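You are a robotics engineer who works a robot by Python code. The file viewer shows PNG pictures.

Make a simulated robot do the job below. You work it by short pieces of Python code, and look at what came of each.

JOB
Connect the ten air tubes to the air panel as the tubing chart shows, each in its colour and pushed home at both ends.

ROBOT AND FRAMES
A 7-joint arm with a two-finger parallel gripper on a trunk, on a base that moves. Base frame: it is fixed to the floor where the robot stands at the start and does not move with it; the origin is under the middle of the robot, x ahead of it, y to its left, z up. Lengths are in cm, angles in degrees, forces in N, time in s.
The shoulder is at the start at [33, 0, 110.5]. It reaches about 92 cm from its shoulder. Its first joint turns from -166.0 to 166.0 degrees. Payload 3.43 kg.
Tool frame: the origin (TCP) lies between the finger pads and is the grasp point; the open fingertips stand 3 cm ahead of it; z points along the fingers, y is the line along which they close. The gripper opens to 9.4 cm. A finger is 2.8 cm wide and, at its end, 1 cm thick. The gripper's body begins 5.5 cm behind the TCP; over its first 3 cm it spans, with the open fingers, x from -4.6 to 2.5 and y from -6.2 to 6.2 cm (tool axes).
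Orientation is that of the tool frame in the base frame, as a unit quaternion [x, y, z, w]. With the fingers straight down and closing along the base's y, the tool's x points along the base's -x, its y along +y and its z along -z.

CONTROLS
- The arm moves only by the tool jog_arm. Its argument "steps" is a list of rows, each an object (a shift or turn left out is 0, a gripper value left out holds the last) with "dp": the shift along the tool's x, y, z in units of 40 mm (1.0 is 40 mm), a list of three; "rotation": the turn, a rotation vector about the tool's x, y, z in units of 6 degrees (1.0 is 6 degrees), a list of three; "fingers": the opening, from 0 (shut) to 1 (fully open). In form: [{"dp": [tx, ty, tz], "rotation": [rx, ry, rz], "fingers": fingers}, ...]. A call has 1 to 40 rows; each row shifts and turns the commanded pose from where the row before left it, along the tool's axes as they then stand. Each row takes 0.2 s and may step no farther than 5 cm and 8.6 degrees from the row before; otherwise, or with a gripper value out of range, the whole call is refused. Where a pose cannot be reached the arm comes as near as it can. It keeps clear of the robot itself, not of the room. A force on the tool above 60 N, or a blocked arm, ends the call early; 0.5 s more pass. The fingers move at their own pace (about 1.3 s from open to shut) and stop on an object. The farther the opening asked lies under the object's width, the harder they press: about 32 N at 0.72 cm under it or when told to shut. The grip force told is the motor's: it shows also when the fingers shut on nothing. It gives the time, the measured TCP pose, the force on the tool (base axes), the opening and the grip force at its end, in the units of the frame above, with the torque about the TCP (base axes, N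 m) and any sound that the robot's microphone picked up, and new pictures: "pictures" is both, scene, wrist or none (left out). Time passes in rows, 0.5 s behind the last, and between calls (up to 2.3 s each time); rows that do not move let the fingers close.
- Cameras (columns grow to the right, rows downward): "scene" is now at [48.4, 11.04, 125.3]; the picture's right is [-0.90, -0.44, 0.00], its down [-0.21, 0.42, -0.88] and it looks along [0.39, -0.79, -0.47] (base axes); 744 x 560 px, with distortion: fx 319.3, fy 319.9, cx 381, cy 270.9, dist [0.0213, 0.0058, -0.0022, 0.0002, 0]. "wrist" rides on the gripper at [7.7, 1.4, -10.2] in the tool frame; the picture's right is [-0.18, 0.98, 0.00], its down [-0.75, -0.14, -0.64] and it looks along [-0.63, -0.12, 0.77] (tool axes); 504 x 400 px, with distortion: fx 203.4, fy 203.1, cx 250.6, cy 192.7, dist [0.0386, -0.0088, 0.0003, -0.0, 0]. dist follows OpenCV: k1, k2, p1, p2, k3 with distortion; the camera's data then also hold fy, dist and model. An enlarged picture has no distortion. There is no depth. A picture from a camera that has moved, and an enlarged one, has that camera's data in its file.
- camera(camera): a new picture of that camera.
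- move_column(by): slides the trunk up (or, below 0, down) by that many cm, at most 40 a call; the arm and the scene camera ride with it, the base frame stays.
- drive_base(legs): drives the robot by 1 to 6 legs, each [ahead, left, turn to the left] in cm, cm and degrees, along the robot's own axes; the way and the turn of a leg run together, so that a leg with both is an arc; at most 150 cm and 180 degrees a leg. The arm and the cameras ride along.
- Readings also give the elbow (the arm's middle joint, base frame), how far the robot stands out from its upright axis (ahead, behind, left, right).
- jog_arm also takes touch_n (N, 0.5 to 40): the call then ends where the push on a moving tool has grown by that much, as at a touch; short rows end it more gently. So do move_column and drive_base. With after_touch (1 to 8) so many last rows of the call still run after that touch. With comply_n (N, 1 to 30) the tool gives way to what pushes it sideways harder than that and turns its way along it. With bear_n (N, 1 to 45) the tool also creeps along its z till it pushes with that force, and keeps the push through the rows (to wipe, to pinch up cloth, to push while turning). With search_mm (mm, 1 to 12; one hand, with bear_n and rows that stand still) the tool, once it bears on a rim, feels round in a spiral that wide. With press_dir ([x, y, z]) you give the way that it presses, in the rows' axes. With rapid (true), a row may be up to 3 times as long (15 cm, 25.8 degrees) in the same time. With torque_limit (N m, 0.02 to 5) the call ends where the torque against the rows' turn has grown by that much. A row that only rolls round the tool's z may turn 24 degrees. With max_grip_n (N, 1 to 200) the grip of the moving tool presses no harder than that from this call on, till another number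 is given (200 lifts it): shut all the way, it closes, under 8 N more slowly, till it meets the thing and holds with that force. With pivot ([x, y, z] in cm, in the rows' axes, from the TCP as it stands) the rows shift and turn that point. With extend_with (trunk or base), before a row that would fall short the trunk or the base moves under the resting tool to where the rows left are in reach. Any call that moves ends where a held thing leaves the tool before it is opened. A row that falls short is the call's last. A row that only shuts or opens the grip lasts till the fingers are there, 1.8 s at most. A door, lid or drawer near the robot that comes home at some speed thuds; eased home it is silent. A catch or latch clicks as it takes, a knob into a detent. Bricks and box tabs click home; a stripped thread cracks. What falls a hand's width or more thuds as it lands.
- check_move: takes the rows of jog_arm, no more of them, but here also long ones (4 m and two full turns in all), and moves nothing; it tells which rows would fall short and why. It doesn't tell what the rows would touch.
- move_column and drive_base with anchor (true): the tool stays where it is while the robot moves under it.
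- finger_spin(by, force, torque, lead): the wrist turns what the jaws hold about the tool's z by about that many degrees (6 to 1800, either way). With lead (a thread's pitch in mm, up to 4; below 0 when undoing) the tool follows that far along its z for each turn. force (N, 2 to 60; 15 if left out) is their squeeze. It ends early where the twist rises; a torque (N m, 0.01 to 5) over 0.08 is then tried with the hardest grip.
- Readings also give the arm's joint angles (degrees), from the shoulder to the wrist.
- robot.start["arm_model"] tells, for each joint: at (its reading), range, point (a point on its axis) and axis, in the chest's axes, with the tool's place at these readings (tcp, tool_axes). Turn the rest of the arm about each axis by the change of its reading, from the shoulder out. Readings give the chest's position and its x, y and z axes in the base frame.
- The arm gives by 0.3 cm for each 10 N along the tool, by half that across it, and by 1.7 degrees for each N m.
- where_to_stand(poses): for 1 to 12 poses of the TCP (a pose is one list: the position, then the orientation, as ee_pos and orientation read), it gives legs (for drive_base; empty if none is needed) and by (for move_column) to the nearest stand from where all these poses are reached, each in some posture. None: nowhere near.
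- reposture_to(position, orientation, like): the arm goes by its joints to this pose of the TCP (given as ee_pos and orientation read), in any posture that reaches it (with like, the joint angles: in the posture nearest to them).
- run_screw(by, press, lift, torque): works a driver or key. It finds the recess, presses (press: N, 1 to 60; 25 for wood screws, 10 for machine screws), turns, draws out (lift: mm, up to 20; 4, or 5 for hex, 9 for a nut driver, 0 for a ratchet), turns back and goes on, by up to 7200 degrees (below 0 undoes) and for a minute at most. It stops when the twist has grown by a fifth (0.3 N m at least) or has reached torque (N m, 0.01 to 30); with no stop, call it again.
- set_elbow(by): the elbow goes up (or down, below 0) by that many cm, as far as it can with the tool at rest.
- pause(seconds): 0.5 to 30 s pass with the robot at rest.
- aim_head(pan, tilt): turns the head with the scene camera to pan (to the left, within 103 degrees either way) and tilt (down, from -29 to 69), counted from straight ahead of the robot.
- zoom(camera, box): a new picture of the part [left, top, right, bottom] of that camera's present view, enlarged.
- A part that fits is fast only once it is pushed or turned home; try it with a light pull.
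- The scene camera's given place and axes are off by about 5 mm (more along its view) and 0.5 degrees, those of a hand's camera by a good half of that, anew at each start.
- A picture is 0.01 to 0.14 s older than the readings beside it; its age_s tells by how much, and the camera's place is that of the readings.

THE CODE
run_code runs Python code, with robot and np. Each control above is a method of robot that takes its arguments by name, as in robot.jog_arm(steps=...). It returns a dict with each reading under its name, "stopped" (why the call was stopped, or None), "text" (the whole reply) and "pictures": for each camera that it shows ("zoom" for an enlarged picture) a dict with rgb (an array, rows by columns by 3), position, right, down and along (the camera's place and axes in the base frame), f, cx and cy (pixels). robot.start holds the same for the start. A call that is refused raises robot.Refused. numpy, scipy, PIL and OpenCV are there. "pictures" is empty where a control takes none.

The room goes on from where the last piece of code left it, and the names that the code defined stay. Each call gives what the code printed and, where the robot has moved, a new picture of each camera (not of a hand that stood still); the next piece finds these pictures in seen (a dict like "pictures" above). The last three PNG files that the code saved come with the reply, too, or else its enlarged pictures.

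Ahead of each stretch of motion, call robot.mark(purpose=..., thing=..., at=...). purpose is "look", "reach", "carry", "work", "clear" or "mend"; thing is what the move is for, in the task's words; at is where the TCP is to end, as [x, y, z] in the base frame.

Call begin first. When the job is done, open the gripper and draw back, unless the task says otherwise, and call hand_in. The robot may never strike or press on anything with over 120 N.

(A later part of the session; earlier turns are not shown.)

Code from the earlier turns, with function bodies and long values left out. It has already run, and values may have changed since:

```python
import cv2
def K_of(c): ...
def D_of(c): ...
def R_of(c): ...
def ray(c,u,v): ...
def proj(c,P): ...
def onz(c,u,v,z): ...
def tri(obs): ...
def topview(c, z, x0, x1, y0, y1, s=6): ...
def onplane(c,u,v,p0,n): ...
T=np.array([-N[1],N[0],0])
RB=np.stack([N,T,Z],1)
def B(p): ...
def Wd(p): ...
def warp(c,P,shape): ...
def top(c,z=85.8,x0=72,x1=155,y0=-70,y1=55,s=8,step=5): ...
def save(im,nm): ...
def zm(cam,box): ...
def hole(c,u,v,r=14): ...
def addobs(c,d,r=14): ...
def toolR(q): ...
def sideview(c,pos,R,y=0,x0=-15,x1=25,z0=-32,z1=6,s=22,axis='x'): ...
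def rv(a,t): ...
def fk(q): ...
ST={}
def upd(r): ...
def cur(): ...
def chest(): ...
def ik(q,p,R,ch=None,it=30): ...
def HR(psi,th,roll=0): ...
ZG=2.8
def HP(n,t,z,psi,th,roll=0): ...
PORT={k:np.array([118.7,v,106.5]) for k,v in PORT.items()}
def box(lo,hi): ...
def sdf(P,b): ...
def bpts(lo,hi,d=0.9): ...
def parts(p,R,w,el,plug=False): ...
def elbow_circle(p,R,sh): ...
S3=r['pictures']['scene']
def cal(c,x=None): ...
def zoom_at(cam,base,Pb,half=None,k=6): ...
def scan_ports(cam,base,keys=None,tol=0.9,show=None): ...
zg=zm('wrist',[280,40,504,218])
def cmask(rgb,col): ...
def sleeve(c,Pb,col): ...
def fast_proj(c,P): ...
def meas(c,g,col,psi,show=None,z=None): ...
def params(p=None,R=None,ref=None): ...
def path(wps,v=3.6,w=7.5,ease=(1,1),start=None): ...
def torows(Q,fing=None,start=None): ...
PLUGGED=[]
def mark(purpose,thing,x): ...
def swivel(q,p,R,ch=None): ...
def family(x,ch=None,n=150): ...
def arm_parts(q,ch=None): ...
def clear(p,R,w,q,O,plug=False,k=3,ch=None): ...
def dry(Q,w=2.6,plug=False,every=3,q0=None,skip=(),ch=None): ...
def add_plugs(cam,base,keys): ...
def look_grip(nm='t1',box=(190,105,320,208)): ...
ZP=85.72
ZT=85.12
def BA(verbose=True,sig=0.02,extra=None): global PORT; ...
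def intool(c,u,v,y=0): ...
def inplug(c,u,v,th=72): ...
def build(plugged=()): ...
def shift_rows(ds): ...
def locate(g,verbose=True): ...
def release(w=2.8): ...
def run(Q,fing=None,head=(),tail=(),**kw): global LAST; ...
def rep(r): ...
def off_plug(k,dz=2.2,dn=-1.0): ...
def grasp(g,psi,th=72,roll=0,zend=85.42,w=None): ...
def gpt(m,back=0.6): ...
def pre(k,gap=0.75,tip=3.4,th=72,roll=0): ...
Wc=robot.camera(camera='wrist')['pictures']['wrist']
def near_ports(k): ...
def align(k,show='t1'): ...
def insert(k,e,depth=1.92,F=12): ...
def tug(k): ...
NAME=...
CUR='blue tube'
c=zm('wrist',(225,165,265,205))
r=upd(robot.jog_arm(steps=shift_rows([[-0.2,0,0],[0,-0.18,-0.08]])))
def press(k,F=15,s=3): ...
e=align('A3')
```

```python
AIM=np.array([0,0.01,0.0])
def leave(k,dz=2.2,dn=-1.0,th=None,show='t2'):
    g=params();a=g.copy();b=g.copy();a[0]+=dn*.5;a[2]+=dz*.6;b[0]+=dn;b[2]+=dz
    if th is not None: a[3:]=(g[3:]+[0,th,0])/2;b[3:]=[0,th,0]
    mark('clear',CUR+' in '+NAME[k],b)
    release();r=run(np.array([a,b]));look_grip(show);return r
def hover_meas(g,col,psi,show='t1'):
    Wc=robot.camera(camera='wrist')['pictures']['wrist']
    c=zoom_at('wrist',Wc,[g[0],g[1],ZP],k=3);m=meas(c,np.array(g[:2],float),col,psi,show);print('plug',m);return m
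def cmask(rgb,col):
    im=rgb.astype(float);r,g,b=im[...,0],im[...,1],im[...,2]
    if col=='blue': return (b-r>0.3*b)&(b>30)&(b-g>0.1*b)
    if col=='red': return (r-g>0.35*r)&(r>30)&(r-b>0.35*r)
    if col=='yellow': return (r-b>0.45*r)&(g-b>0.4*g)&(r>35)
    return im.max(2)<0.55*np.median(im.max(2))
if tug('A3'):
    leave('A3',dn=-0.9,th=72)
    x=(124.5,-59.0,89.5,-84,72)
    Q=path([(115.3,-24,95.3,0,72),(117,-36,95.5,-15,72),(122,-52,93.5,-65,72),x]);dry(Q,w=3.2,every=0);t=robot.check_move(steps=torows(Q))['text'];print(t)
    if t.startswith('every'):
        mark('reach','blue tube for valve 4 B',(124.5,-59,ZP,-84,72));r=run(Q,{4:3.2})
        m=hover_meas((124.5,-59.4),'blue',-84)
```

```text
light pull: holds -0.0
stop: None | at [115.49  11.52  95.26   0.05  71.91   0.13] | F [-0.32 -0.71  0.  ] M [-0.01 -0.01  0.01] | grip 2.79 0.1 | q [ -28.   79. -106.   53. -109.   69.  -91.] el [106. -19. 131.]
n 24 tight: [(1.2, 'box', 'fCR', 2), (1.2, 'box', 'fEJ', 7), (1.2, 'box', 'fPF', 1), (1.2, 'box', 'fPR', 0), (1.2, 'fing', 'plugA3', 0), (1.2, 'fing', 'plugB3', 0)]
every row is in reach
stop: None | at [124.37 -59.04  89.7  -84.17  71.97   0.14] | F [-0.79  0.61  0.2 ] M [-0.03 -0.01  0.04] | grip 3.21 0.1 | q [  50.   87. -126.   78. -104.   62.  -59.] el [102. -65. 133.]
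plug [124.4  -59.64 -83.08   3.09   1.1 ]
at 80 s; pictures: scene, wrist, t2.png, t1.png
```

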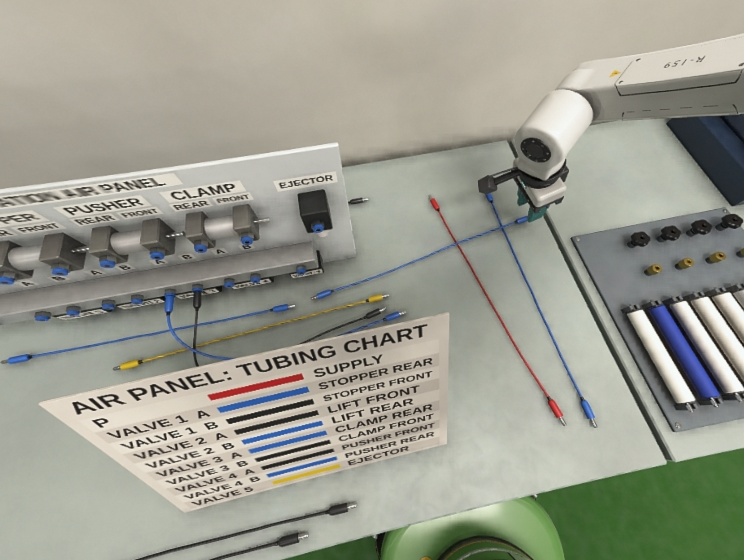

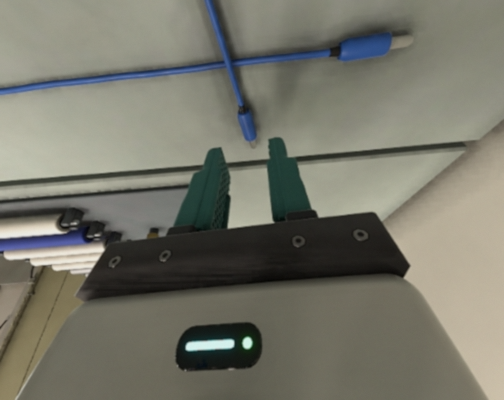

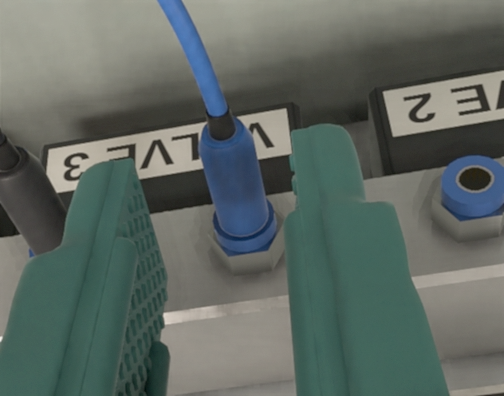

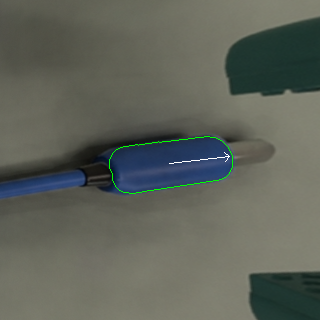

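```python
r=grasp(gpt(m),m[2]);cg=look_grip('t2')
Q1=path([(124.5,-60,97,-83,72),(124,-58,124,-78,72),(121.5,-48,130.5,-70,72),(115,-30,123,-63,72),(112.6,-10,101.5,-58,72)],v=3.2);q=dry(Q1,plug=72,w=1.2,every=4)
Q2=path([(113.3,-5.2,95,-42,72),(114.2,-3.4,93.2,-15,72),pre('B4')],start=Q1[-1],v=2.5,w=6.5);dry(Q2,plug=72,w=1.2,q0=q,every=0)
print(robot.check_move(steps=torows(np.vstack([Q1,Q2]))[:40])['text'],chest()[0])
```

```text
stop: None | at [124.17 -59.15  85.57 -83.14  72.04  -0.11] | F [-0.14 -0.25  1.4 ] M [0.01 0.   0.04] | grip 0.97 32.1 | q [  49.   83. -128.   73. -106.   59.  -60.] el [102. -64. 130.]
   ['mean force: [0.06, 0.16, 1.28]', 'a touch in row 7; it went on from row 8']
0 [124.2 -59.3  87.  -83.1  72.   -0.1] q [  50.   84. -128.   75. -105.   60.  -60.] el [102. -65. 131.] 
4 [124.5 -60.   99.4 -82.9  72.    0. ] q [  55.   98. -122.   86.  -97.   67.  -62.] el [100. -67. 140.] 
8 [124.4 -59.5 112.  -81.4  72.    0. ] q [  59.  110. -114.   92.  -88.   73.  -67.] el [ 97. -68. 148.] 
12 [124.  -57.9 124.3 -77.8  72.    0. ] q [  62.  120. -104.   93.  -78.   80.  -75.] el [ 94. -66. 154.] 
16 [121.5 -47.8 130.5 -69.9  72.    0. ] q [ 59. 124. -93. 100. -74.  88. -71.] el [ 95. -64. 157.] 
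20 [117.1 -36.8 127.  -65.2  72.    0. ] q [ 47. 123. -94. 110. -74.  86. -54.] el [100. -59. 157.] 
24 [114.4 -26.4 120.5 -61.9  72.    0. ] q [  27.  119. -102.  112.  -78.   83.  -39.] el [107. -51. 154.] 
28 [113.1 -17.4 111.9 -59.4  72.    0. ] q [   9.  110. -111.  105.  -84.   81.  -29.] el [111. -41. 148.] 
32 [112.6 -10.6 102.4 -58.1  72.    0. ] q [  -4.   99. -118.   92.  -91.   78.  -27.] el [113. -33. 140.] 
33 [112.6 -10.  101.5 -58.   72.    0. ] q [  -5.   98. -118.   91.  -91.   78.  -27.] el [113. -33. 140.] 
n 34 tight: [(1.2, 'fing', 'table', 0), (1.5, 'pin', 'table', 0), (3.1, 'body', 'cyl', 33), (3.5, 'cam', 'chart', 33), (3.7, 'body', 'fCF', 33), (3.7, 'pin', 'fEJ', 30)]
n 12 tight: [(0.9, 'pin', 'fB4', 8), (1.5, 'cam', 'chart', 9), (1.9, 'body', 'fCF', 1), (1.9, 'cam', 'rib2', 9), (2.1, 'body', 'fCR', 3), (2.1, 'box', 'fCF', 2)]
every row is in reach [ 75.94 -39.05 136.54]
at 84 s; pictures: scene, wrist, t2.png
```

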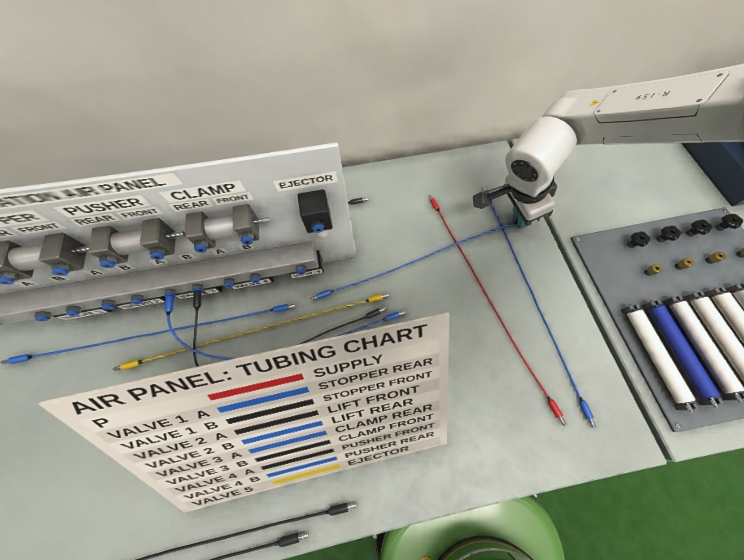

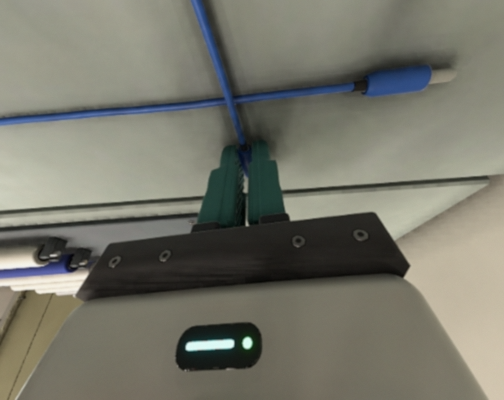

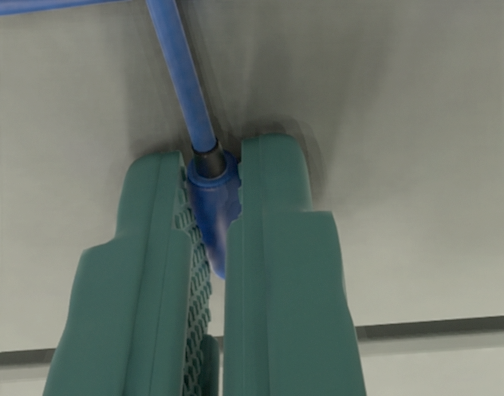

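```python
mark('carry','blue tube to valve 4 B',pre('B4'))
r=run(Q1)
def pin_view(show='t1',th=72):
    Sc=robot.camera(camera='scene')['pictures']['scene'];p,R=cur();G=p+ZG*R[:,2]
    c=zoom_at('scene',Sc,G,k=8);t=np.radians(th);f=R@np.array([-np.sin(t),0,np.cos(t)]);u=R@np.array([-np.cos(t),0,-np.sin(t)]);s=80
    A,U=np.meshgrid(np.arange(-3,5,1/s),np.arange(2,-2,-1/s));im=warp(cal(c),(G+np.outer(A.ravel(),f)+np.outer(U.ravel(),u))@RB.T,A.shape);im=(255*(im/255.)**0.7).astype('u1')
    for a in np.arange(-3,5,.5):
        cv2.line(im,(int((a+3)*s),2*s-4),(int((a+3)*s),2*s+4),(255,0,0),1)
        if a%1==0:cv2.putText(im,str(int(a)),(int((a+3)*s)-4,14),0,.45,(255,0,0),1)
    save(im,show)
pin_view();cg=look_grip('t2')
```

```text
stop: None | at [112.59  -9.96 101.5  -57.74  71.94  -0.2 ] | F [-0.78  0.2  -0.1 ] M [-0.02  0.01 -0.02] | grip 0.97 32.6 | q [  -2.   91. -112.   90.  -98.   84.  -28.] el [113. -34. 137.]
at 91 s; pictures: scene, wrist, t1.png, t2.png
```

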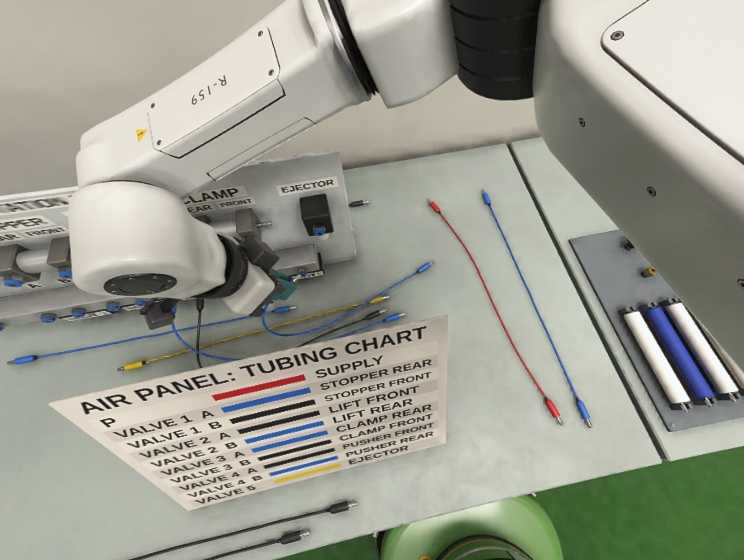

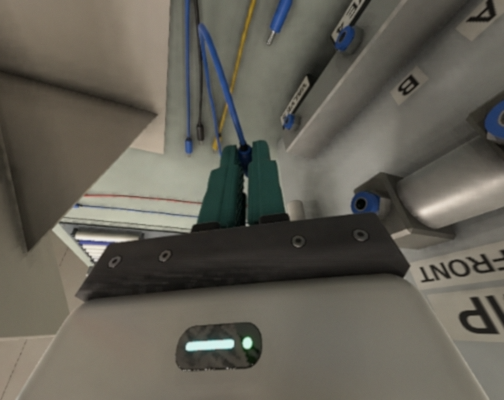

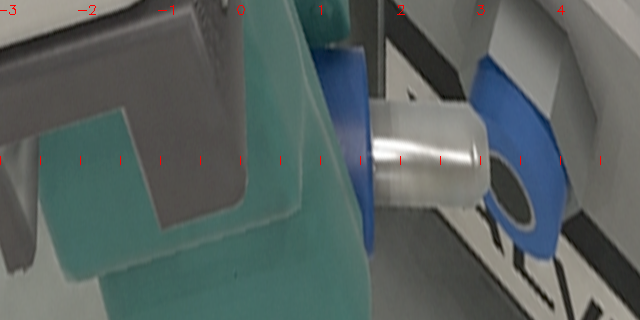

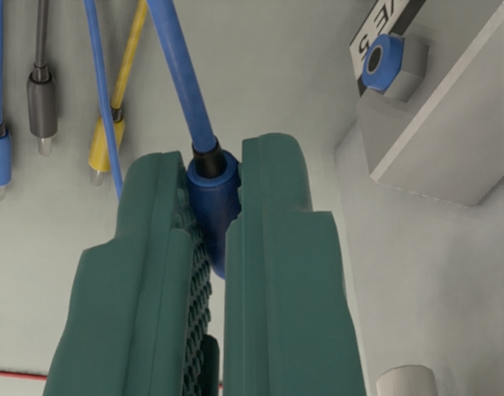

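```python
def seat(k,tip=3.4,dz=0.0):
    e=align(k)+[0,0,dz]
    if np.hypot(e[1],e[2])>0.15:
        r=upd(robot.jog_arm(steps=shift_rows([[max(0,e[0]-tip-0.45),e[1],e[2]]])));e=align(k)+[0,0,dz]
    ok=insert(k,e,depth=tip-1.48)
    if ok: ok=tug(k)
    return ok
r=run(path([(113.3,-5.2,95,-42,72),(114.3,-3.4,93.2,-15,72),pre('B4',tip=3.1)],v=2.5,w=6.5))
ok=seat('B4',3.1,dz=-0.03);cg=look_grip('t2')
```

```text
stop: None | at [114.5   -3.11  92.93  -0.09  71.77   0.06] | F [ 0.31  0.4  -0.6 ] M [-0.   -0.06 -0.02] | grip 0.97 32.0 | q [  -9.   87. -120.   85. -112.   63.  -75.] el [112. -30. 134.]
true-read [-0.03 -0.19 -0.15 -0.05  0.01  0.02] res 0.2 ['A4', 'V5']
B4 to go [3.8  0.15 0.22]
true-read [-0.03 -0.01 -0.    0.01  0.   -0.01] res 0.1 ['A4', 'V5']
B4 to go [ 3.59 -0.15 -0.16]
stop: stopped in row 9: the force on the tool changed by as much as was aske | at [116.5   -3.05  93.07  -0.09  71.77   0.06] | F [3.48 0.55 1.2 ] M [ 0.04 -0.18  0.07] | grip 0.97 31.9 | q [  -8.   86. -120.   82. -110.   62.  -79.] el [112. -31. 134.]
   G-port [-1.77  0.1   0.08]
at 97 s; pictures: scene, wrist, t1.png, t2.png
```

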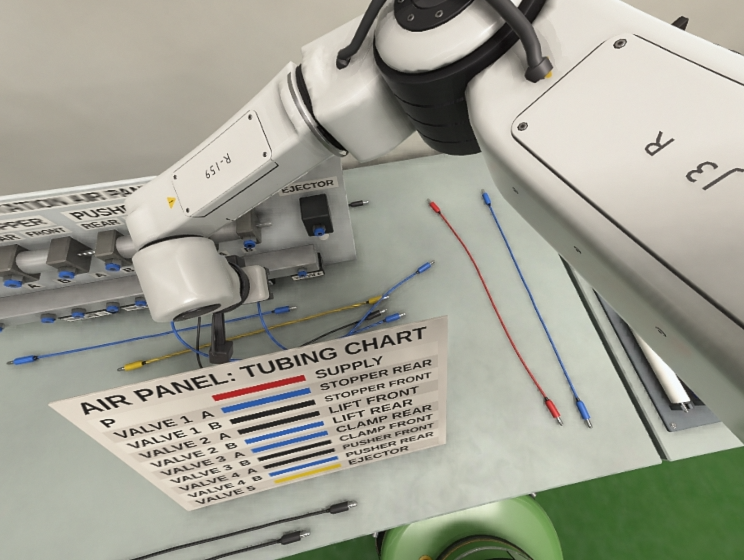

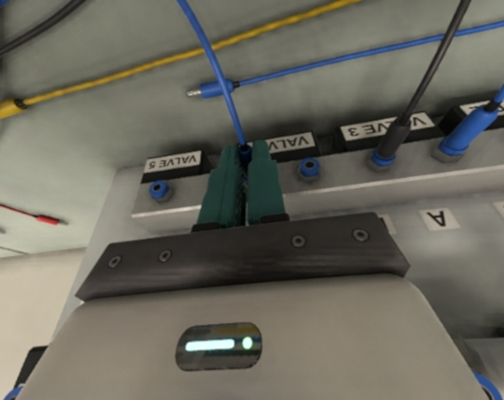

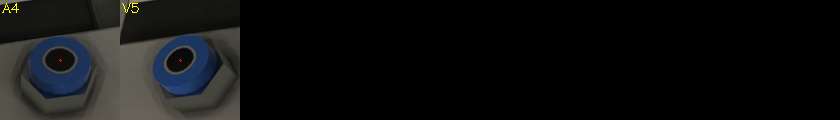

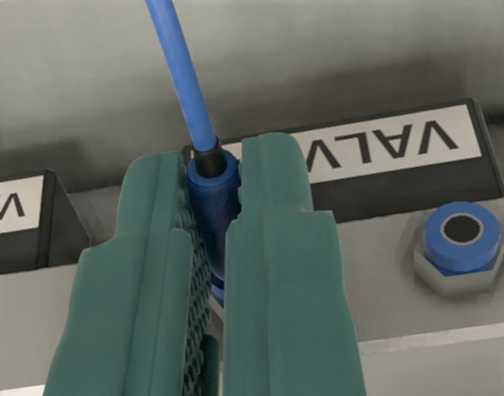

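```python
def push_more(k,F=22,L=0.8):
    r=upd(robot.jog_arm(steps=shift_rows([[L/4,0,0]]*4),touch_n=F));rep(r);print('   G-port',params()[:3]-PORT[k]);return 'snap' in r['text']
ok=push_more('B4')
if ok: tug('B4')
cg=look_grip('t2')
```

```text
stop: None | at [116.46  -3.02  93.03   0.15  72.24   0.07] | F [-9.23 -0.38  3.6 ] M [-0.02  0.11 -0.03] | grip 0.97 32.1 | q [  -8.   86. -120.   82. -110.   62.  -80.] el [112. -31. 133.]
   ['heard: snap']
   G-port [-1.81  0.13  0.04]
   light pull: LOOSE 0.03
at 99 s; pictures: scene, wrist, t2.png
```

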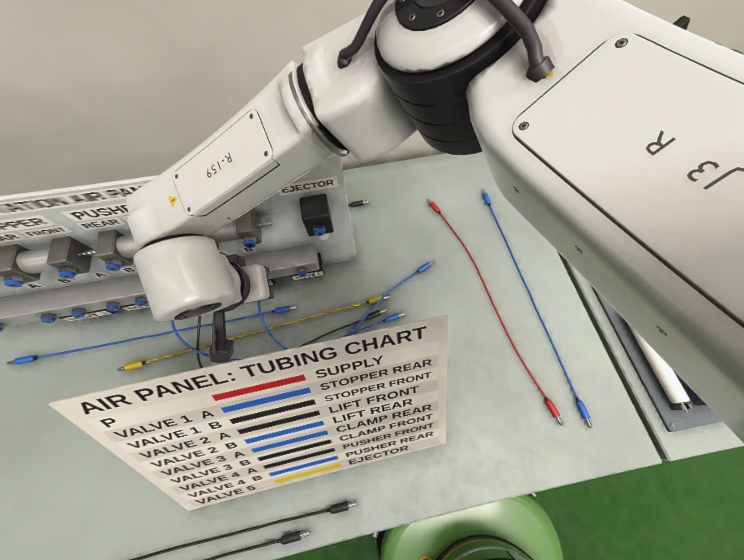

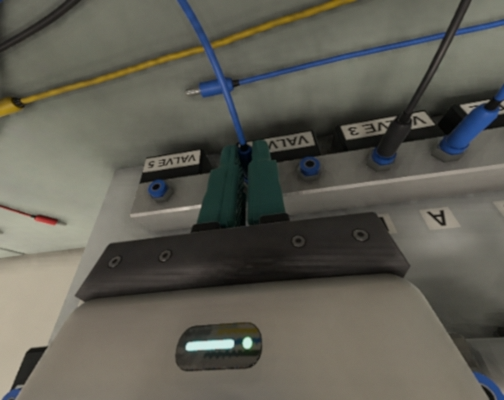

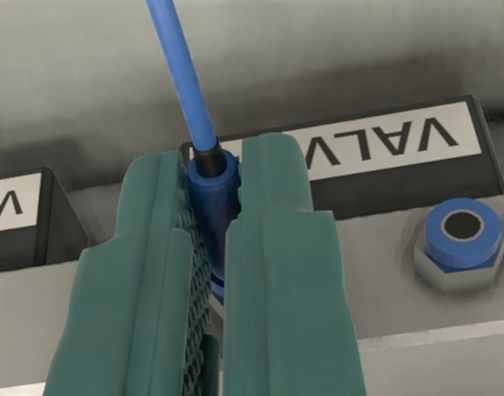

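```python
print(B(ST['contact_force']))
def tug(k):
    a=params()[0];n=5+int(max(0,-B(ST['contact_force'])[0])/2)
    r=upd(robot.jog_arm(steps=shift_rows([[-.15,0,0]]*n),touch_n=4));ok=bool(r['stopped'])
    print('   light pull:','holds' if ok else 'NO STOP',round(params()[0]-a,2),B(ST['contact_force']))
    if ok and k not in PLUGGED:PLUGGED.append(k)
    return ok
def insert(k,e,depth=1.92,F=17):
    L=e[0]-depth+1.3;n=int(np.ceil((L-0.2)/0.35))
    ds=[[0.2,e[1],e[2]]]+[[(L-0.2)/n,0,0]]*n
    mark('work',CUR+' into '+NAME[k],(PORT[k][0]-depth,PORT[k][1],PORT[k][2],0,params()[4],params()[5]))
    r=upd(robot.jog_arm(steps=shift_rows(ds),touch_n=F));rep(r);print('   G-port',params()[:3]-PORT[k])
    return 'snap' in r['text']
def seat(k,tip=3.4,dz=0.0):
    e=align(k)+[0,0,dz];er=PORT[k]+AIM+[0,0,dz]-params()[:3];print('   by reading',er)
    e[1:]=0.45*e[1:]+0.2*er[1:] if np.hypot(e[1],e[2])<0.35 else e[1:]
    ok=insert(k,e,depth=tip-1.48)
    if ok: ok=tug(k)
    return ok
if tug('B4'): leave('B4',dn=-1.1,th=72)
Sc=robot.camera(camera='scene')['pictures']['scene']
c=zoom_at('scene',Sc,[137,-24.5,ZP]);print(meas(c,np.array([137,-24.5]),'black',-90,'t1'))
```

```text
[-0.19  1.81  3.5 ]
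   light pull: holds 0.01 [-0.07  2.89  0.3 ]
stop: None | at [115.42  -3.06  95.39  -0.07  72.14   0.12] | F [-0.33  0.43 -0.6 ] M [ 0.03 -0.   -0.03] | grip 2.79 0.1 | q [  -8.   89. -119.   86. -109.   64.  -77.] el [112. -31. 135.]
[136.97 -24.16 -87.43   3.45   1.45]
at 102 s; pictures: scene, wrist, t2.png, t1.png
```

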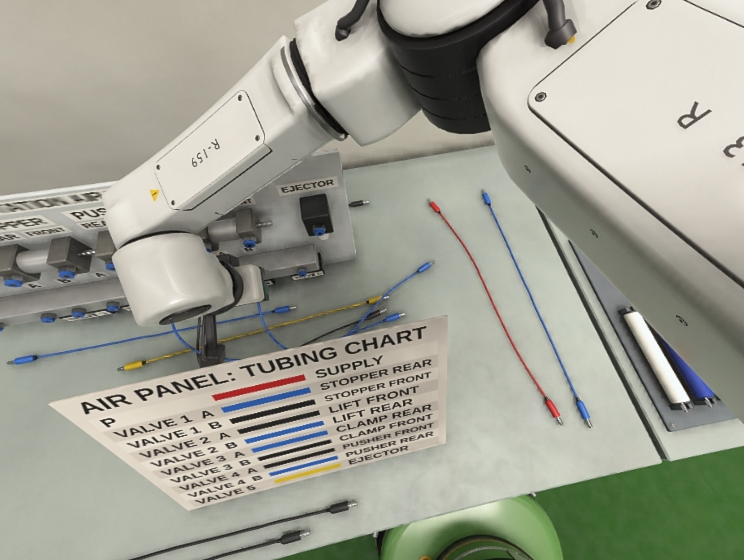

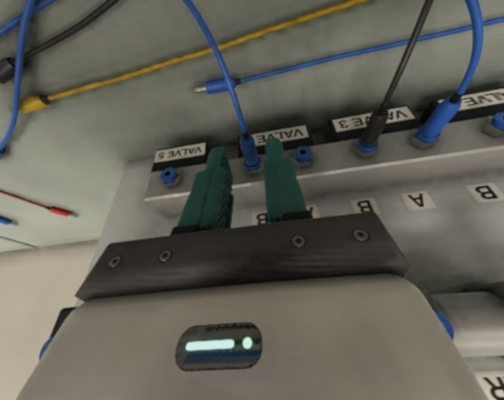

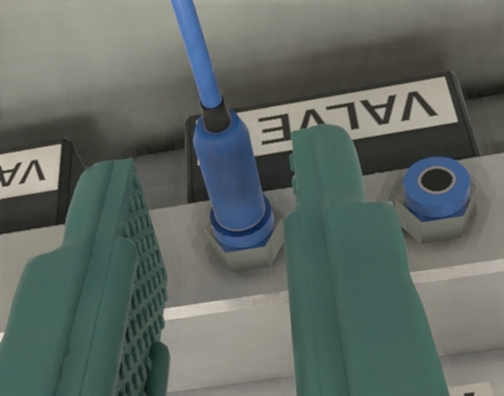

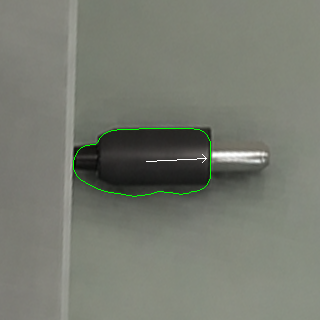

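```python
Qa=path([(115.3,-24,95.4,0,72),(119,-35,98,-25,72),(131,-40,101,-85,72)]);qa=dry(Qa,w=3.2,every=0)
for dz in (0,-6,-10):
    c,C=chest();ch=(c+[0,0,dz],C);s=Qa[-1].copy();s[2]+=dz
    Qb=path([(136.5,-32,90.5,-90,72),(137.05,-23.9,89.5,-90,72),(137.05,-23.9,85.7,-90,72)],start=s);print(dz,c);dry(Qb,w=3.2,q0=qa,ch=ch,every=4,skip=[('fing','table')])
```

```text
n 20 tight: [(1.1, 'box', 'fCF', 0), (1.2, 'box', 'fEJ', 3), (1.3, 'cam', 'chart', 3), (1.3, 'fing', 'plugB4', 0), (1.5, 'box', 'fCR', 0), (2.4, 'box', 'cyl', 0)]
0 [ 75.83 -38.93 137.79]
0 [131.7 -39.6  99.6 -85.7  72.    0. ] q [  26.   94. -123.   70.  -89.   72.  -49.] el [111. -52. 138.] 
4 [136.6 -31.   90.3 -90.   72.    0. ] q [   5.   78. -122.   33.  -86.   72.  -57.] el [112. -39. 128.] 
7 [137.  -23.9  87.  -90.   72.    0. ] q [ -12.   72. -147.   10.  -53.   69.  -65.] el [109. -30. 123.] ERR 0.8
8 [137.  -23.9  85.7 -90.   72.    0. ] q [ -12.   71. -147.   10.  -53.   68.  -65.] el [109. -30. 123.] ERR 1.3
n 9 tight: [(0.8, 'fore', 'panel', 8), (1.1, 'body', 'gusset', 6), (1.5, 'fing', 'pfoot', 8), (2.5, 'flange', 'gusset', 8), (2.6, 'wrist', 'wall', 4), (2.9, 'fing', 'gusset', 6)]
-6 [ 75.83 -38.93 137.79]
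0 [132.  -39.1  94.2 -86.   72.    0. ] q [  25.   94. -123.   69.  -88.   73.  -49.] el [111. -52. 133.] 
4 [136.9 -27.4  90.1 -90.   72.    0. ] q [   4.   83. -121.   37.  -85.   77.  -54.] el [113. -38. 126.] 
7 [137.  -23.9  85.7 -90.   72.    0. ] q [  -6.   76. -120.   19.  -83.   75.  -60.] el [111. -32. 121.] 
n 8 tight: [(1.1, 'body', 'gusset', 5), (1.5, 'fing', 'pfoot', 7), (2.0, 'wrist', 'wall', 4), (2.3, 'fore', 'panel', 7), (2.5, 'flange', 'gusset', 7), (2.8, 'fore', 'wall', 4)]
-10 [ 75.83 -38.93 137.79]
0 [132.1 -39.   91.  -86.1  72.    0. ] q [  25.   95. -122.   70.  -88.   73.  -49.] el [111. -52. 129.] 
4 [136.9 -27.   90.2 -90.   72.    0. ] q [   5.   88. -120.   42.  -84.   79.  -52.] el [113. -39. 125.] 
7 [137.  -23.9  85.7 -90.   72.    0. ] q [  -2.   81. -120.   30.  -83.   78.  -55.] el [112. -34. 120.] 
n 8 tight: [(1.2, 'body', 'gusset', 5), (1.5, 'fing', 'pfoot', 7), (1.8, 'wrist', 'wall', 4), (2.5, 'flange', 'gusset', 7), (2.6, 'fore', 'wall', 4), (3.0, 'fing', 'gusset', 5)]
at 102 s; pictures: none, as the robot has not moved
```

```python
cz=cal(zg)
print('foot',B(onz(cz,325,158,85.4)),B(onz(cz,303,222,85.4)),'brace tip',B(onz(cz,339,213,85.4)))
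a=B(onz(cz,339,213,85.4));print('brace top',B(onplane(cz,465,252,Wd(a),T)))
print('wall',B(onz(cz,250,303,ZT)),B(onz(cz,450,278,ZT)),B(onz(cal(S3),450,154,ZT)))
c=cal(Wc);print(B(onz(cal(seen['scene']),450,154,ZT)))
```

```text
foot [123.56 -21.59  85.4 ] [133.33 -21.6   85.4 ] brace tip [132.74 -16.73  85.4 ]
brace top [128.41 -16.73 104.67]
wall [148.24 -25.72  85.12] [148.82   5.91  85.12] [147.9  -50.23  85.12]
[147.37 -49.94  85.12]
at 102 s; pictures: none, as the robot has not moved
```

```python
CUR='black tube'
mark('reach','black tube behind the panel, for valve 4 A',(137.05,-23.9,ZP,-90,72))
r=run(path([(115.3,-24,95.4,0,72),(119,-35,98,-25,72),(133,-38,101,-87,72)]),{3:3.0})
r=upd(robot.move_column(by=-10));rep(r)
Q=path([(137.2,-31,90.2,-90,72),(137.25,-23.9,89.3,-90,72)],v=2.5);dry(Q,w=3.0,every=0);t=robot.check_move(steps=torows(Q))['text'];print(t)
if t.startswith('every'):
    r=run(Q,touch_n=None) if False else run(Q)
    m=hover_meas((137,-24.5),'black',-90)
```

```text
stop: None | at [133.12 -37.95 101.05 -87.    71.83   0.02] | F [-1.16  0.82 -0.1 ] M [-0.01  0.01  0.02] | grip 3.0 0.0 | q [  23.   94. -122.   67.  -87.   74.  -50.] el [111. -50. 138.]
stop: None | at [133.03 -37.94  90.98 -86.82  71.75   0.09] | F [ 0.3  -0.33 -0.1 ] M [ 0.02 -0.01  0.03] | grip 3.0 0.1 | q [  23.   95. -122.   67.  -87.   74.  -49.] el [111. -51. 129.]
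n 8 tight: [(1.3, 'body', 'gusset', 6), (1.5, 'wrist', 'wall', 5), (2.3, 'fore', 'wall', 5), (3.3, 'fing', 'gusset', 7), (3.4, 'fing', 'pfoot', 7), (3.6, 'fing', 'table', 7)]
every row is in reach
stop: None | at [137.26 -24.09  89.4  -90.03  72.04   0.07] | F [ 0.56 -0.16  1.  ] M [-0.   -0.03  0.  ] | grip 3.0 0.1 | q [   0.   86. -120.   36.  -83.   80.  -53.] el [113. -36. 123.]
plug [137.26 -24.15 -93.02   4.07   1.08]
at 110 s; pictures: scene, wrist, t1.png
```

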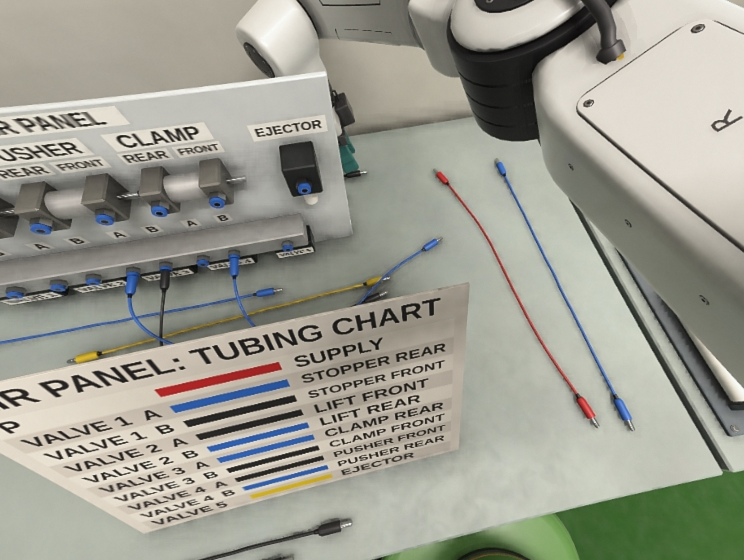

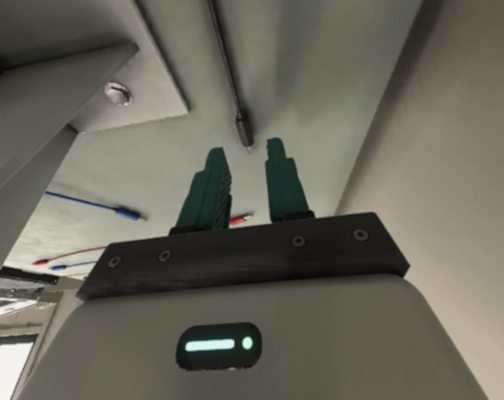

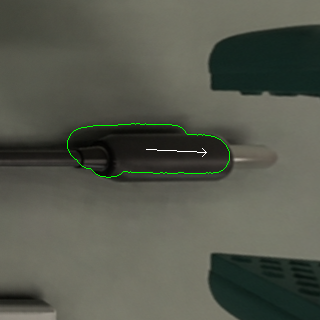

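```python
r=grasp((137.1,-24.0),-90);cg=look_grip('t2')
mark('carry','black tube to valve 4 A',pre('A4'))
Q=path([(137.3,-26,88,-90,72),(137.3,-36,93,-90,72),(136,-50,104,-88,72)],v=3.2);dry(Q,plug=72,w=1.2,every=0);t=robot.check_move(steps=torows(Q))['text'];print(t)
if t.startswith('every') and 0.9<ST['grip_width']<1.2:
    r=run(Q);r=upd(robot.move_column(by=10));rep(r)
    Q1=path([(135.5,-52,125,-85,72),(134,-43,131,-80,72),(133,-43,133.5,-78,72)],v=2.8,ease=(1,0))
    Q2=path([(114.7,-45,133.3,-65,72)],v=1.75,start=Q1[-1],ease=(0,0))
    Q3=path([(114.3,-42,130,-64,72),(113,-24,121,-62,72),(112.6,-5.3,101.5,-58,72)],start=Q2[-1],v=3.2)
    Q=np.vstack([Q1,Q2,Q3]);dry(Q,plug=72,w=1.2,every=5);print(robot.check_move(steps=torows(Q)[:40])['text'])
```

```text
stop: stopped in row 8: the force on the tool changed by as much as was aske | at [137.18 -23.81  85.64 -89.96  72.02   0.06] | F [2.35 1.27 5.1 ] M [-0.02 -0.53  0.06] | grip 1.3 0.4 | q [  -2.   82. -120.   30.  -83.   78.  -55.] el [112. -34. 121.]
n 12 tight: [(1.0, 'fing', 'table', 0), (1.3, 'body', 'gusset', 0), (1.3, 'pin', 'table', 0), (1.5, 'wrist', 'wall', 1), (2.3, 'fore', 'wall', 1), (2.9, 'fing', 'pfoot', 0)]
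every row is in reach
at 113 s; pictures: scene, wrist, t2.png
```

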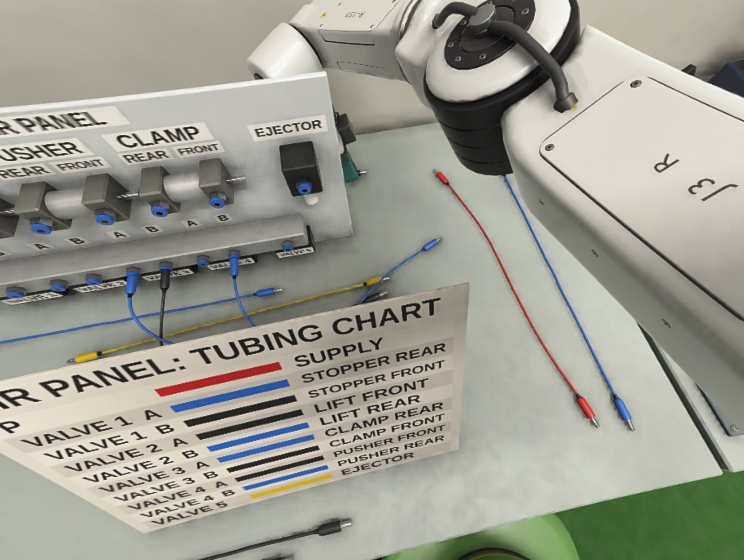

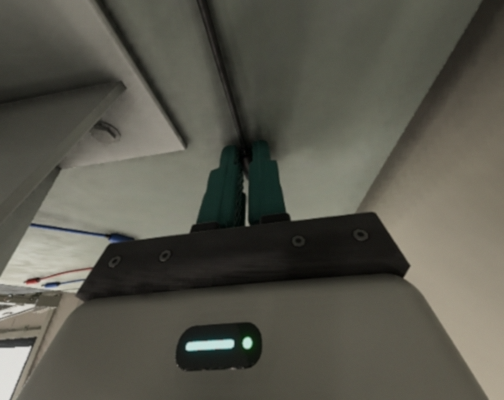

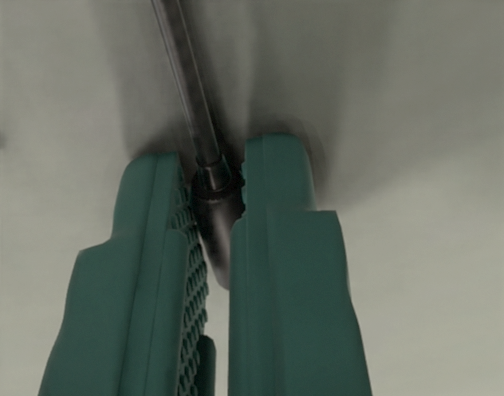

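```python
r=upd(robot.jog_arm(steps=[{'fingers':0.0},{}]));rep(r);cg=look_grip('t2')
```

```text
stop: None | at [137.21 -23.81  85.63 -89.96  72.02   0.06] | F [-0.71  0.32  1.2 ] M [-0.01  0.03  0.03] | grip 1.05 31.9 | q [  -2.   82. -120.   30.  -83.   78.  -55.] el [112. -34. 121.]
   ['mean force: [-0.95, 0.26, 1.46]']
at 114 s; pictures: scene, wrist, t2.png
```

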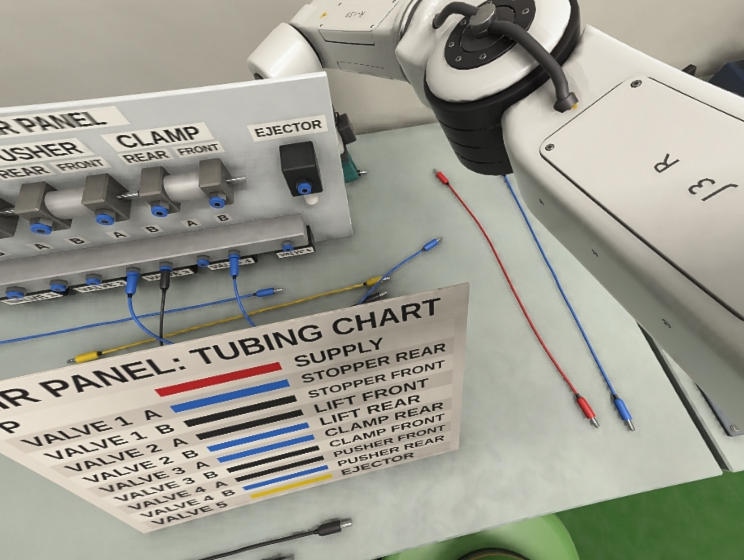

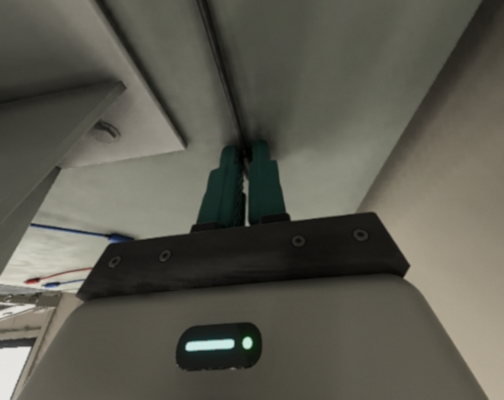

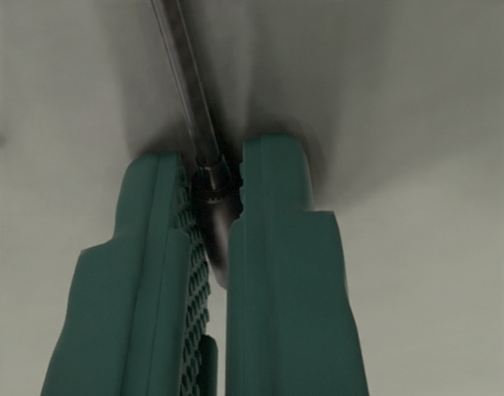

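```python
Q=path([(137.3,-26,88,-90,72),(137.3,-36,93,-90,72),(136,-50,104,-88,72)],v=3.2)
r=run(Q);r=upd(robot.move_column(by=10));rep(r)
Q1=path([(135.5,-52,125,-85,72),(134,-43,131,-80,72),(133,-43,133.5,-78,72)],v=2.8,ease=(1,0))
Q2=path([(114.7,-45,133.3,-65,72)],v=1.75,start=Q1[-1],ease=(0,0))
Q3=path([(114.3,-42,130,-64,72),(113,-24,121,-62,72),(112.6,-5.3,101.5,-58,72)],start=Q2[-1],v=3.2)
Q=np.vstack([Q1,Q2,Q3]);dry(Q,plug=72,w=1.2,every=5);print(robot.check_move(steps=torows(Q)[:40])['text']);cg=look_grip('t2')
```

```text
stop: None | at [135.81 -50.02 103.93 -88.06  71.82   0.03] | F [0.17 0.88 0.1 ] M [0.01 0.   0.02] | grip 1.05 32.0 | q [  36.  105. -116.   65.  -82.   81.  -66.] el [107. -57. 136.]
stop: None | at [135.8  -50.11 113.81 -87.99  71.8    0.02] | F [-0.04  0.51 -0.2 ] M [ 0.01 -0.01  0.  ] | grip 1.05 32.2 | q [  35.  105. -117.   65.  -82.   80.  -66.] el [107. -58. 146.]
0 [135.8 -50.5 114.9 -87.8  71.8   0. ] q [  36.  106. -116.   65.  -81.   81.  -67.] el [107. -57. 146.] 
5 [135.2 -49.7 127.1 -83.6  72.    0. ] q [  38.  116. -110.   65.  -76.   89.  -74.] el [105. -57. 153.] 
10 [131.3 -43.2 133.5 -76.8  72.    0. ] q [  38.  123. -105.   74.  -72.   92.  -72.] el [103. -56. 157.] 
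15 [123.  -44.1 133.4 -70.9  72.    0. ] q [ 52. 124. -93.  95. -73.  92. -68.] el [ 98. -61. 158.] 
20 [114.7 -45.  133.3 -65.   72.    0. ] q [ 65. 124. -82. 113. -72.  91. -66.] el [ 92. -65. 159.] 
25 [113.6 -33.7 125.6 -63.   72.    0. ] q [ 43. 122. -94. 117. -76.  85. -46.] el [102. -58. 157.] 
30 [112.9 -20.1 118.  -61.4  72.    0. ] q [  15.  114. -106.  108.  -80.   84.  -31.] el [110. -45. 152.] 
35 [112.6  -9.1 106.8 -59.1  72.    0. ] q [  -5.  101. -115.   92.  -88.   81.  -27.] el [112. -33. 143.] 
38 [112.6  -5.3 101.5 -58.   72.    0. ] q [ -11.   94. -118.   82.  -91.   79.  -28.] el [112. -28. 139.] 
n 39 tight: [(3.1, 'body', 'cyl', 38), (3.5, 'cam', 'chart', 38), (3.6, 'fing', 'fCF', 36), (3.8, 'body', 'fCR', 38), (4.1, 'body', 'chart', 38), (4.3, 'box', 'cyl', 38)]
every row is in reach
at 119 s; pictures: scene, wrist, t2.png
```

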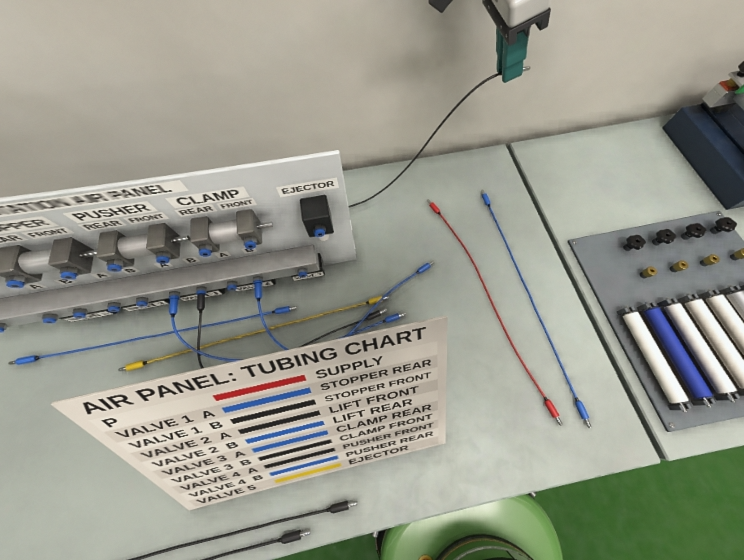

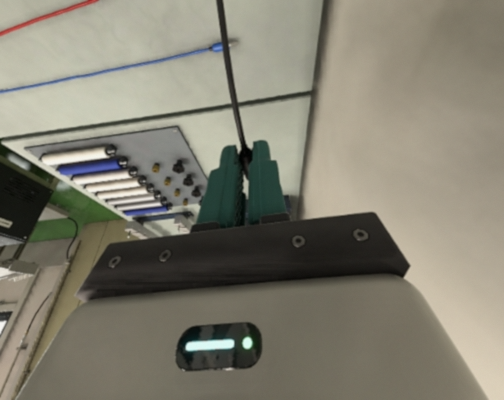

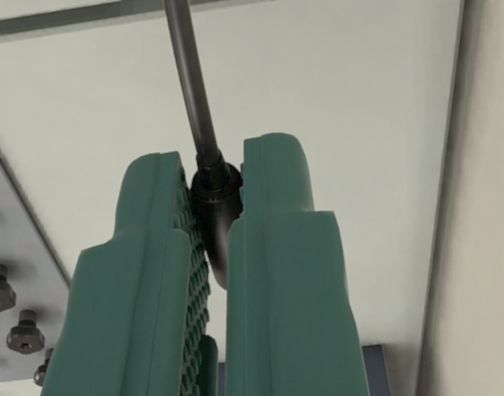

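```python
Q1=path([(135.5,-53,125,-85,72),(134,-44,130.5,-80,72),(133,-43,133.5,-78,72)],v=2.6,ease=(1,0))
Q2=path([(114.7,-45,133.3,-65,72)],v=1.75,start=Q1[-1],ease=(0,0))
r=run(np.vstack([Q1,Q2]))
Sc=robot.camera(camera='scene')['pictures']['scene'];save(Sc['rgb'],'t3');pin_view('t1')
```

```text
stop: None | at [114.65 -45.11 133.42 -65.29  72.2    0.04] | F [ 0.05 -0.19  0.5 ] M [-0.02  0.   -0.02] | grip 1.05 31.7 | q [ 63. 116. -77. 112. -77.  99. -64.] el [ 94. -66. 155.]
Traceback (most recent call last):
  File "code57", line 5, in <module>
    Sc=robot.camera(camera='scene')['pictures']['scene'];save(Sc['rgb'],'t3');pin_view('t1')
                                                                              ~~~~~~~~^^^^^^
  File "code47", line 7, in pin_view
    A,U=np.meshgrid(np.arange(-3,5,1/s),np.arange(2,-2,-1/s));im=warp(cal(c),(G+np.outer(A.ravel(),f)+np.outer(U.ravel(),u))@RB.T,A.shape);im=(255*(im/255.)**0.7).astype('u1')
                                                                      ~~~^^^
  File "code16", line 5, in cal
    nm='scene' if c['rgb'].shape[1]==744 else 'wrist'
                  ~^^^^^^^
TypeError: 'NoneType' object is not subscriptable
at 125 s; pictures: scene, wrist, t3.png
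```

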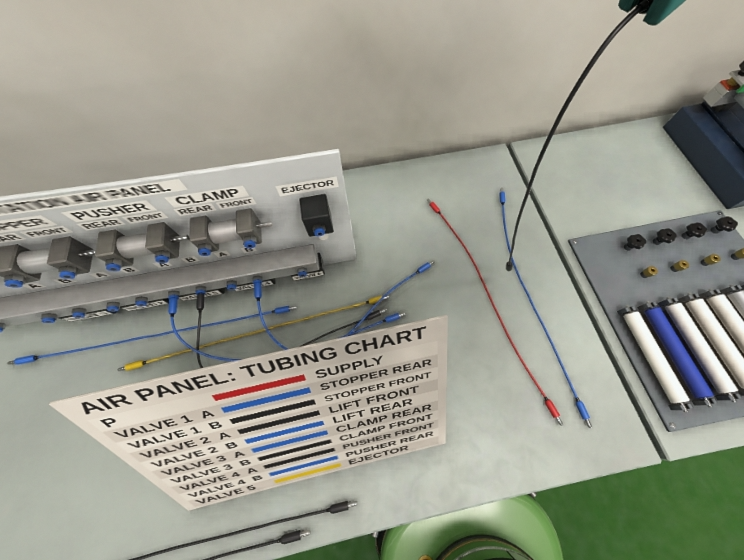

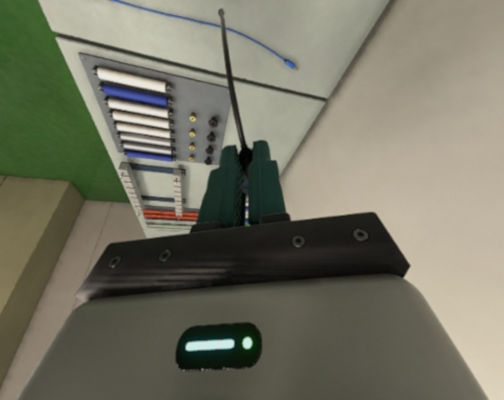

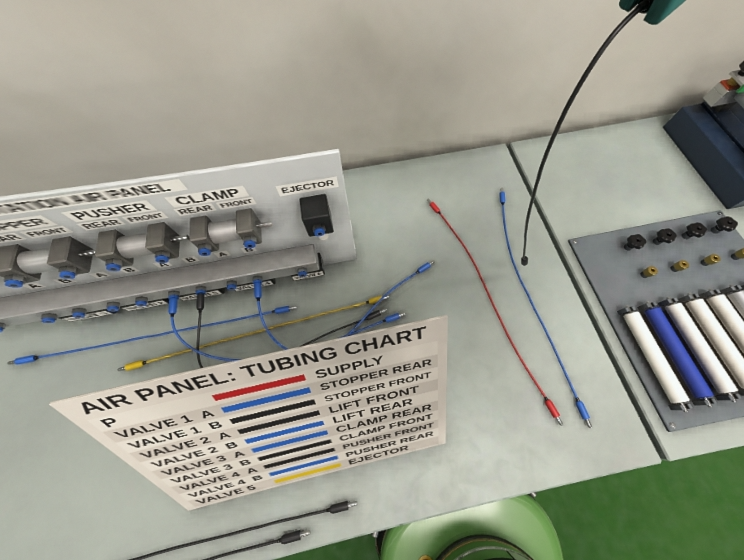

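```python
ims=[]
for i in range(4):
    r=robot.camera(camera='scene');ims.append(r['pictures']['scene']['rgb'][150:380,360:620]);print(r.get('time_s'),r['text'][:60])
r=upd(robot.pause(seconds=2));print(r['time_s'])
for i in range(4):
    r=robot.camera(camera='scene');ims.append(r['pictures']['scene']['rgb'][150:380,360:620])
save(np.vstack([np.hstack(ims[:4]),np.hstack(ims[4:])]),'t1')
```

```text
None taken
None taken
None taken
None taken
129.8
at 130 s; pictures: scene, wrist, t1.png
```

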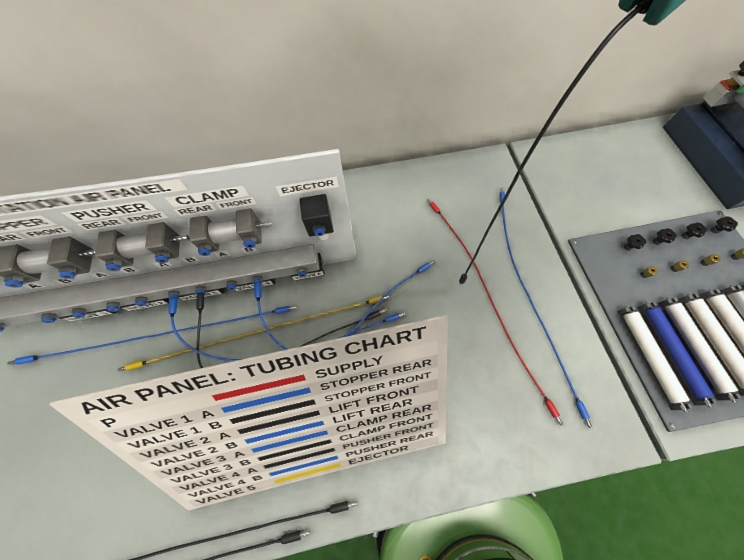

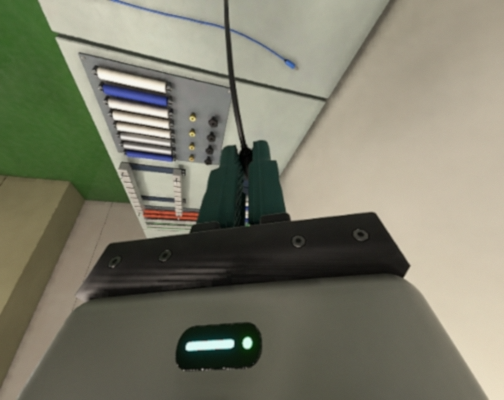

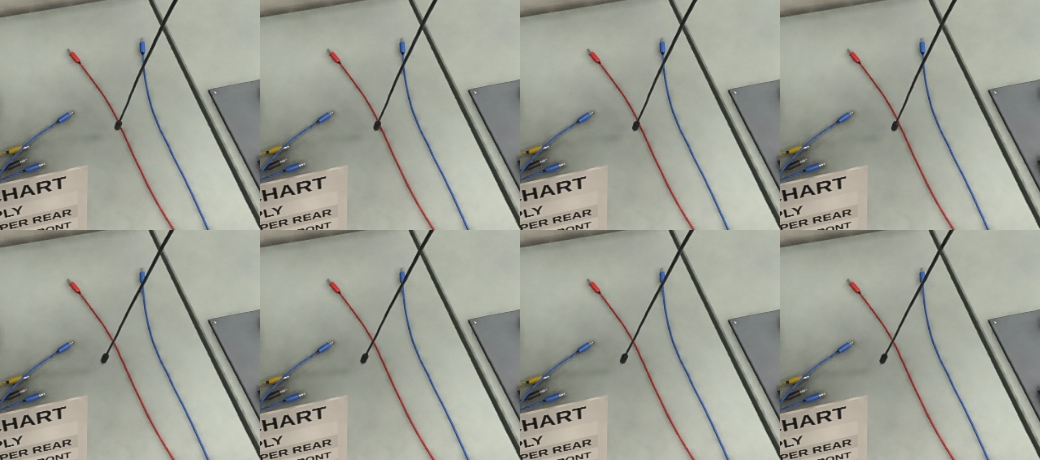

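```python
Q3=path([(114.3,-44,129.5,-64,72),(113,-24,121,-62,72),(112.6,-5.3,101.5,-58,72)],v=3.0)
r=run(Q3);pin_view('t1');cg=look_grip('t2')
```

```text
stop: None | at [112.51  -5.07 101.58 -57.65  71.93  -0.21] | F [ 0.15 -0.17 -0.3 ] M [ 0.01 -0.03  0.04] | grip 1.05 32.2 | q [ -10.   90. -111.   82.  -96.   85.  -29.] el [112. -29. 136.]
at 136 s; pictures: scene, wrist, t1.png, t2.png
```

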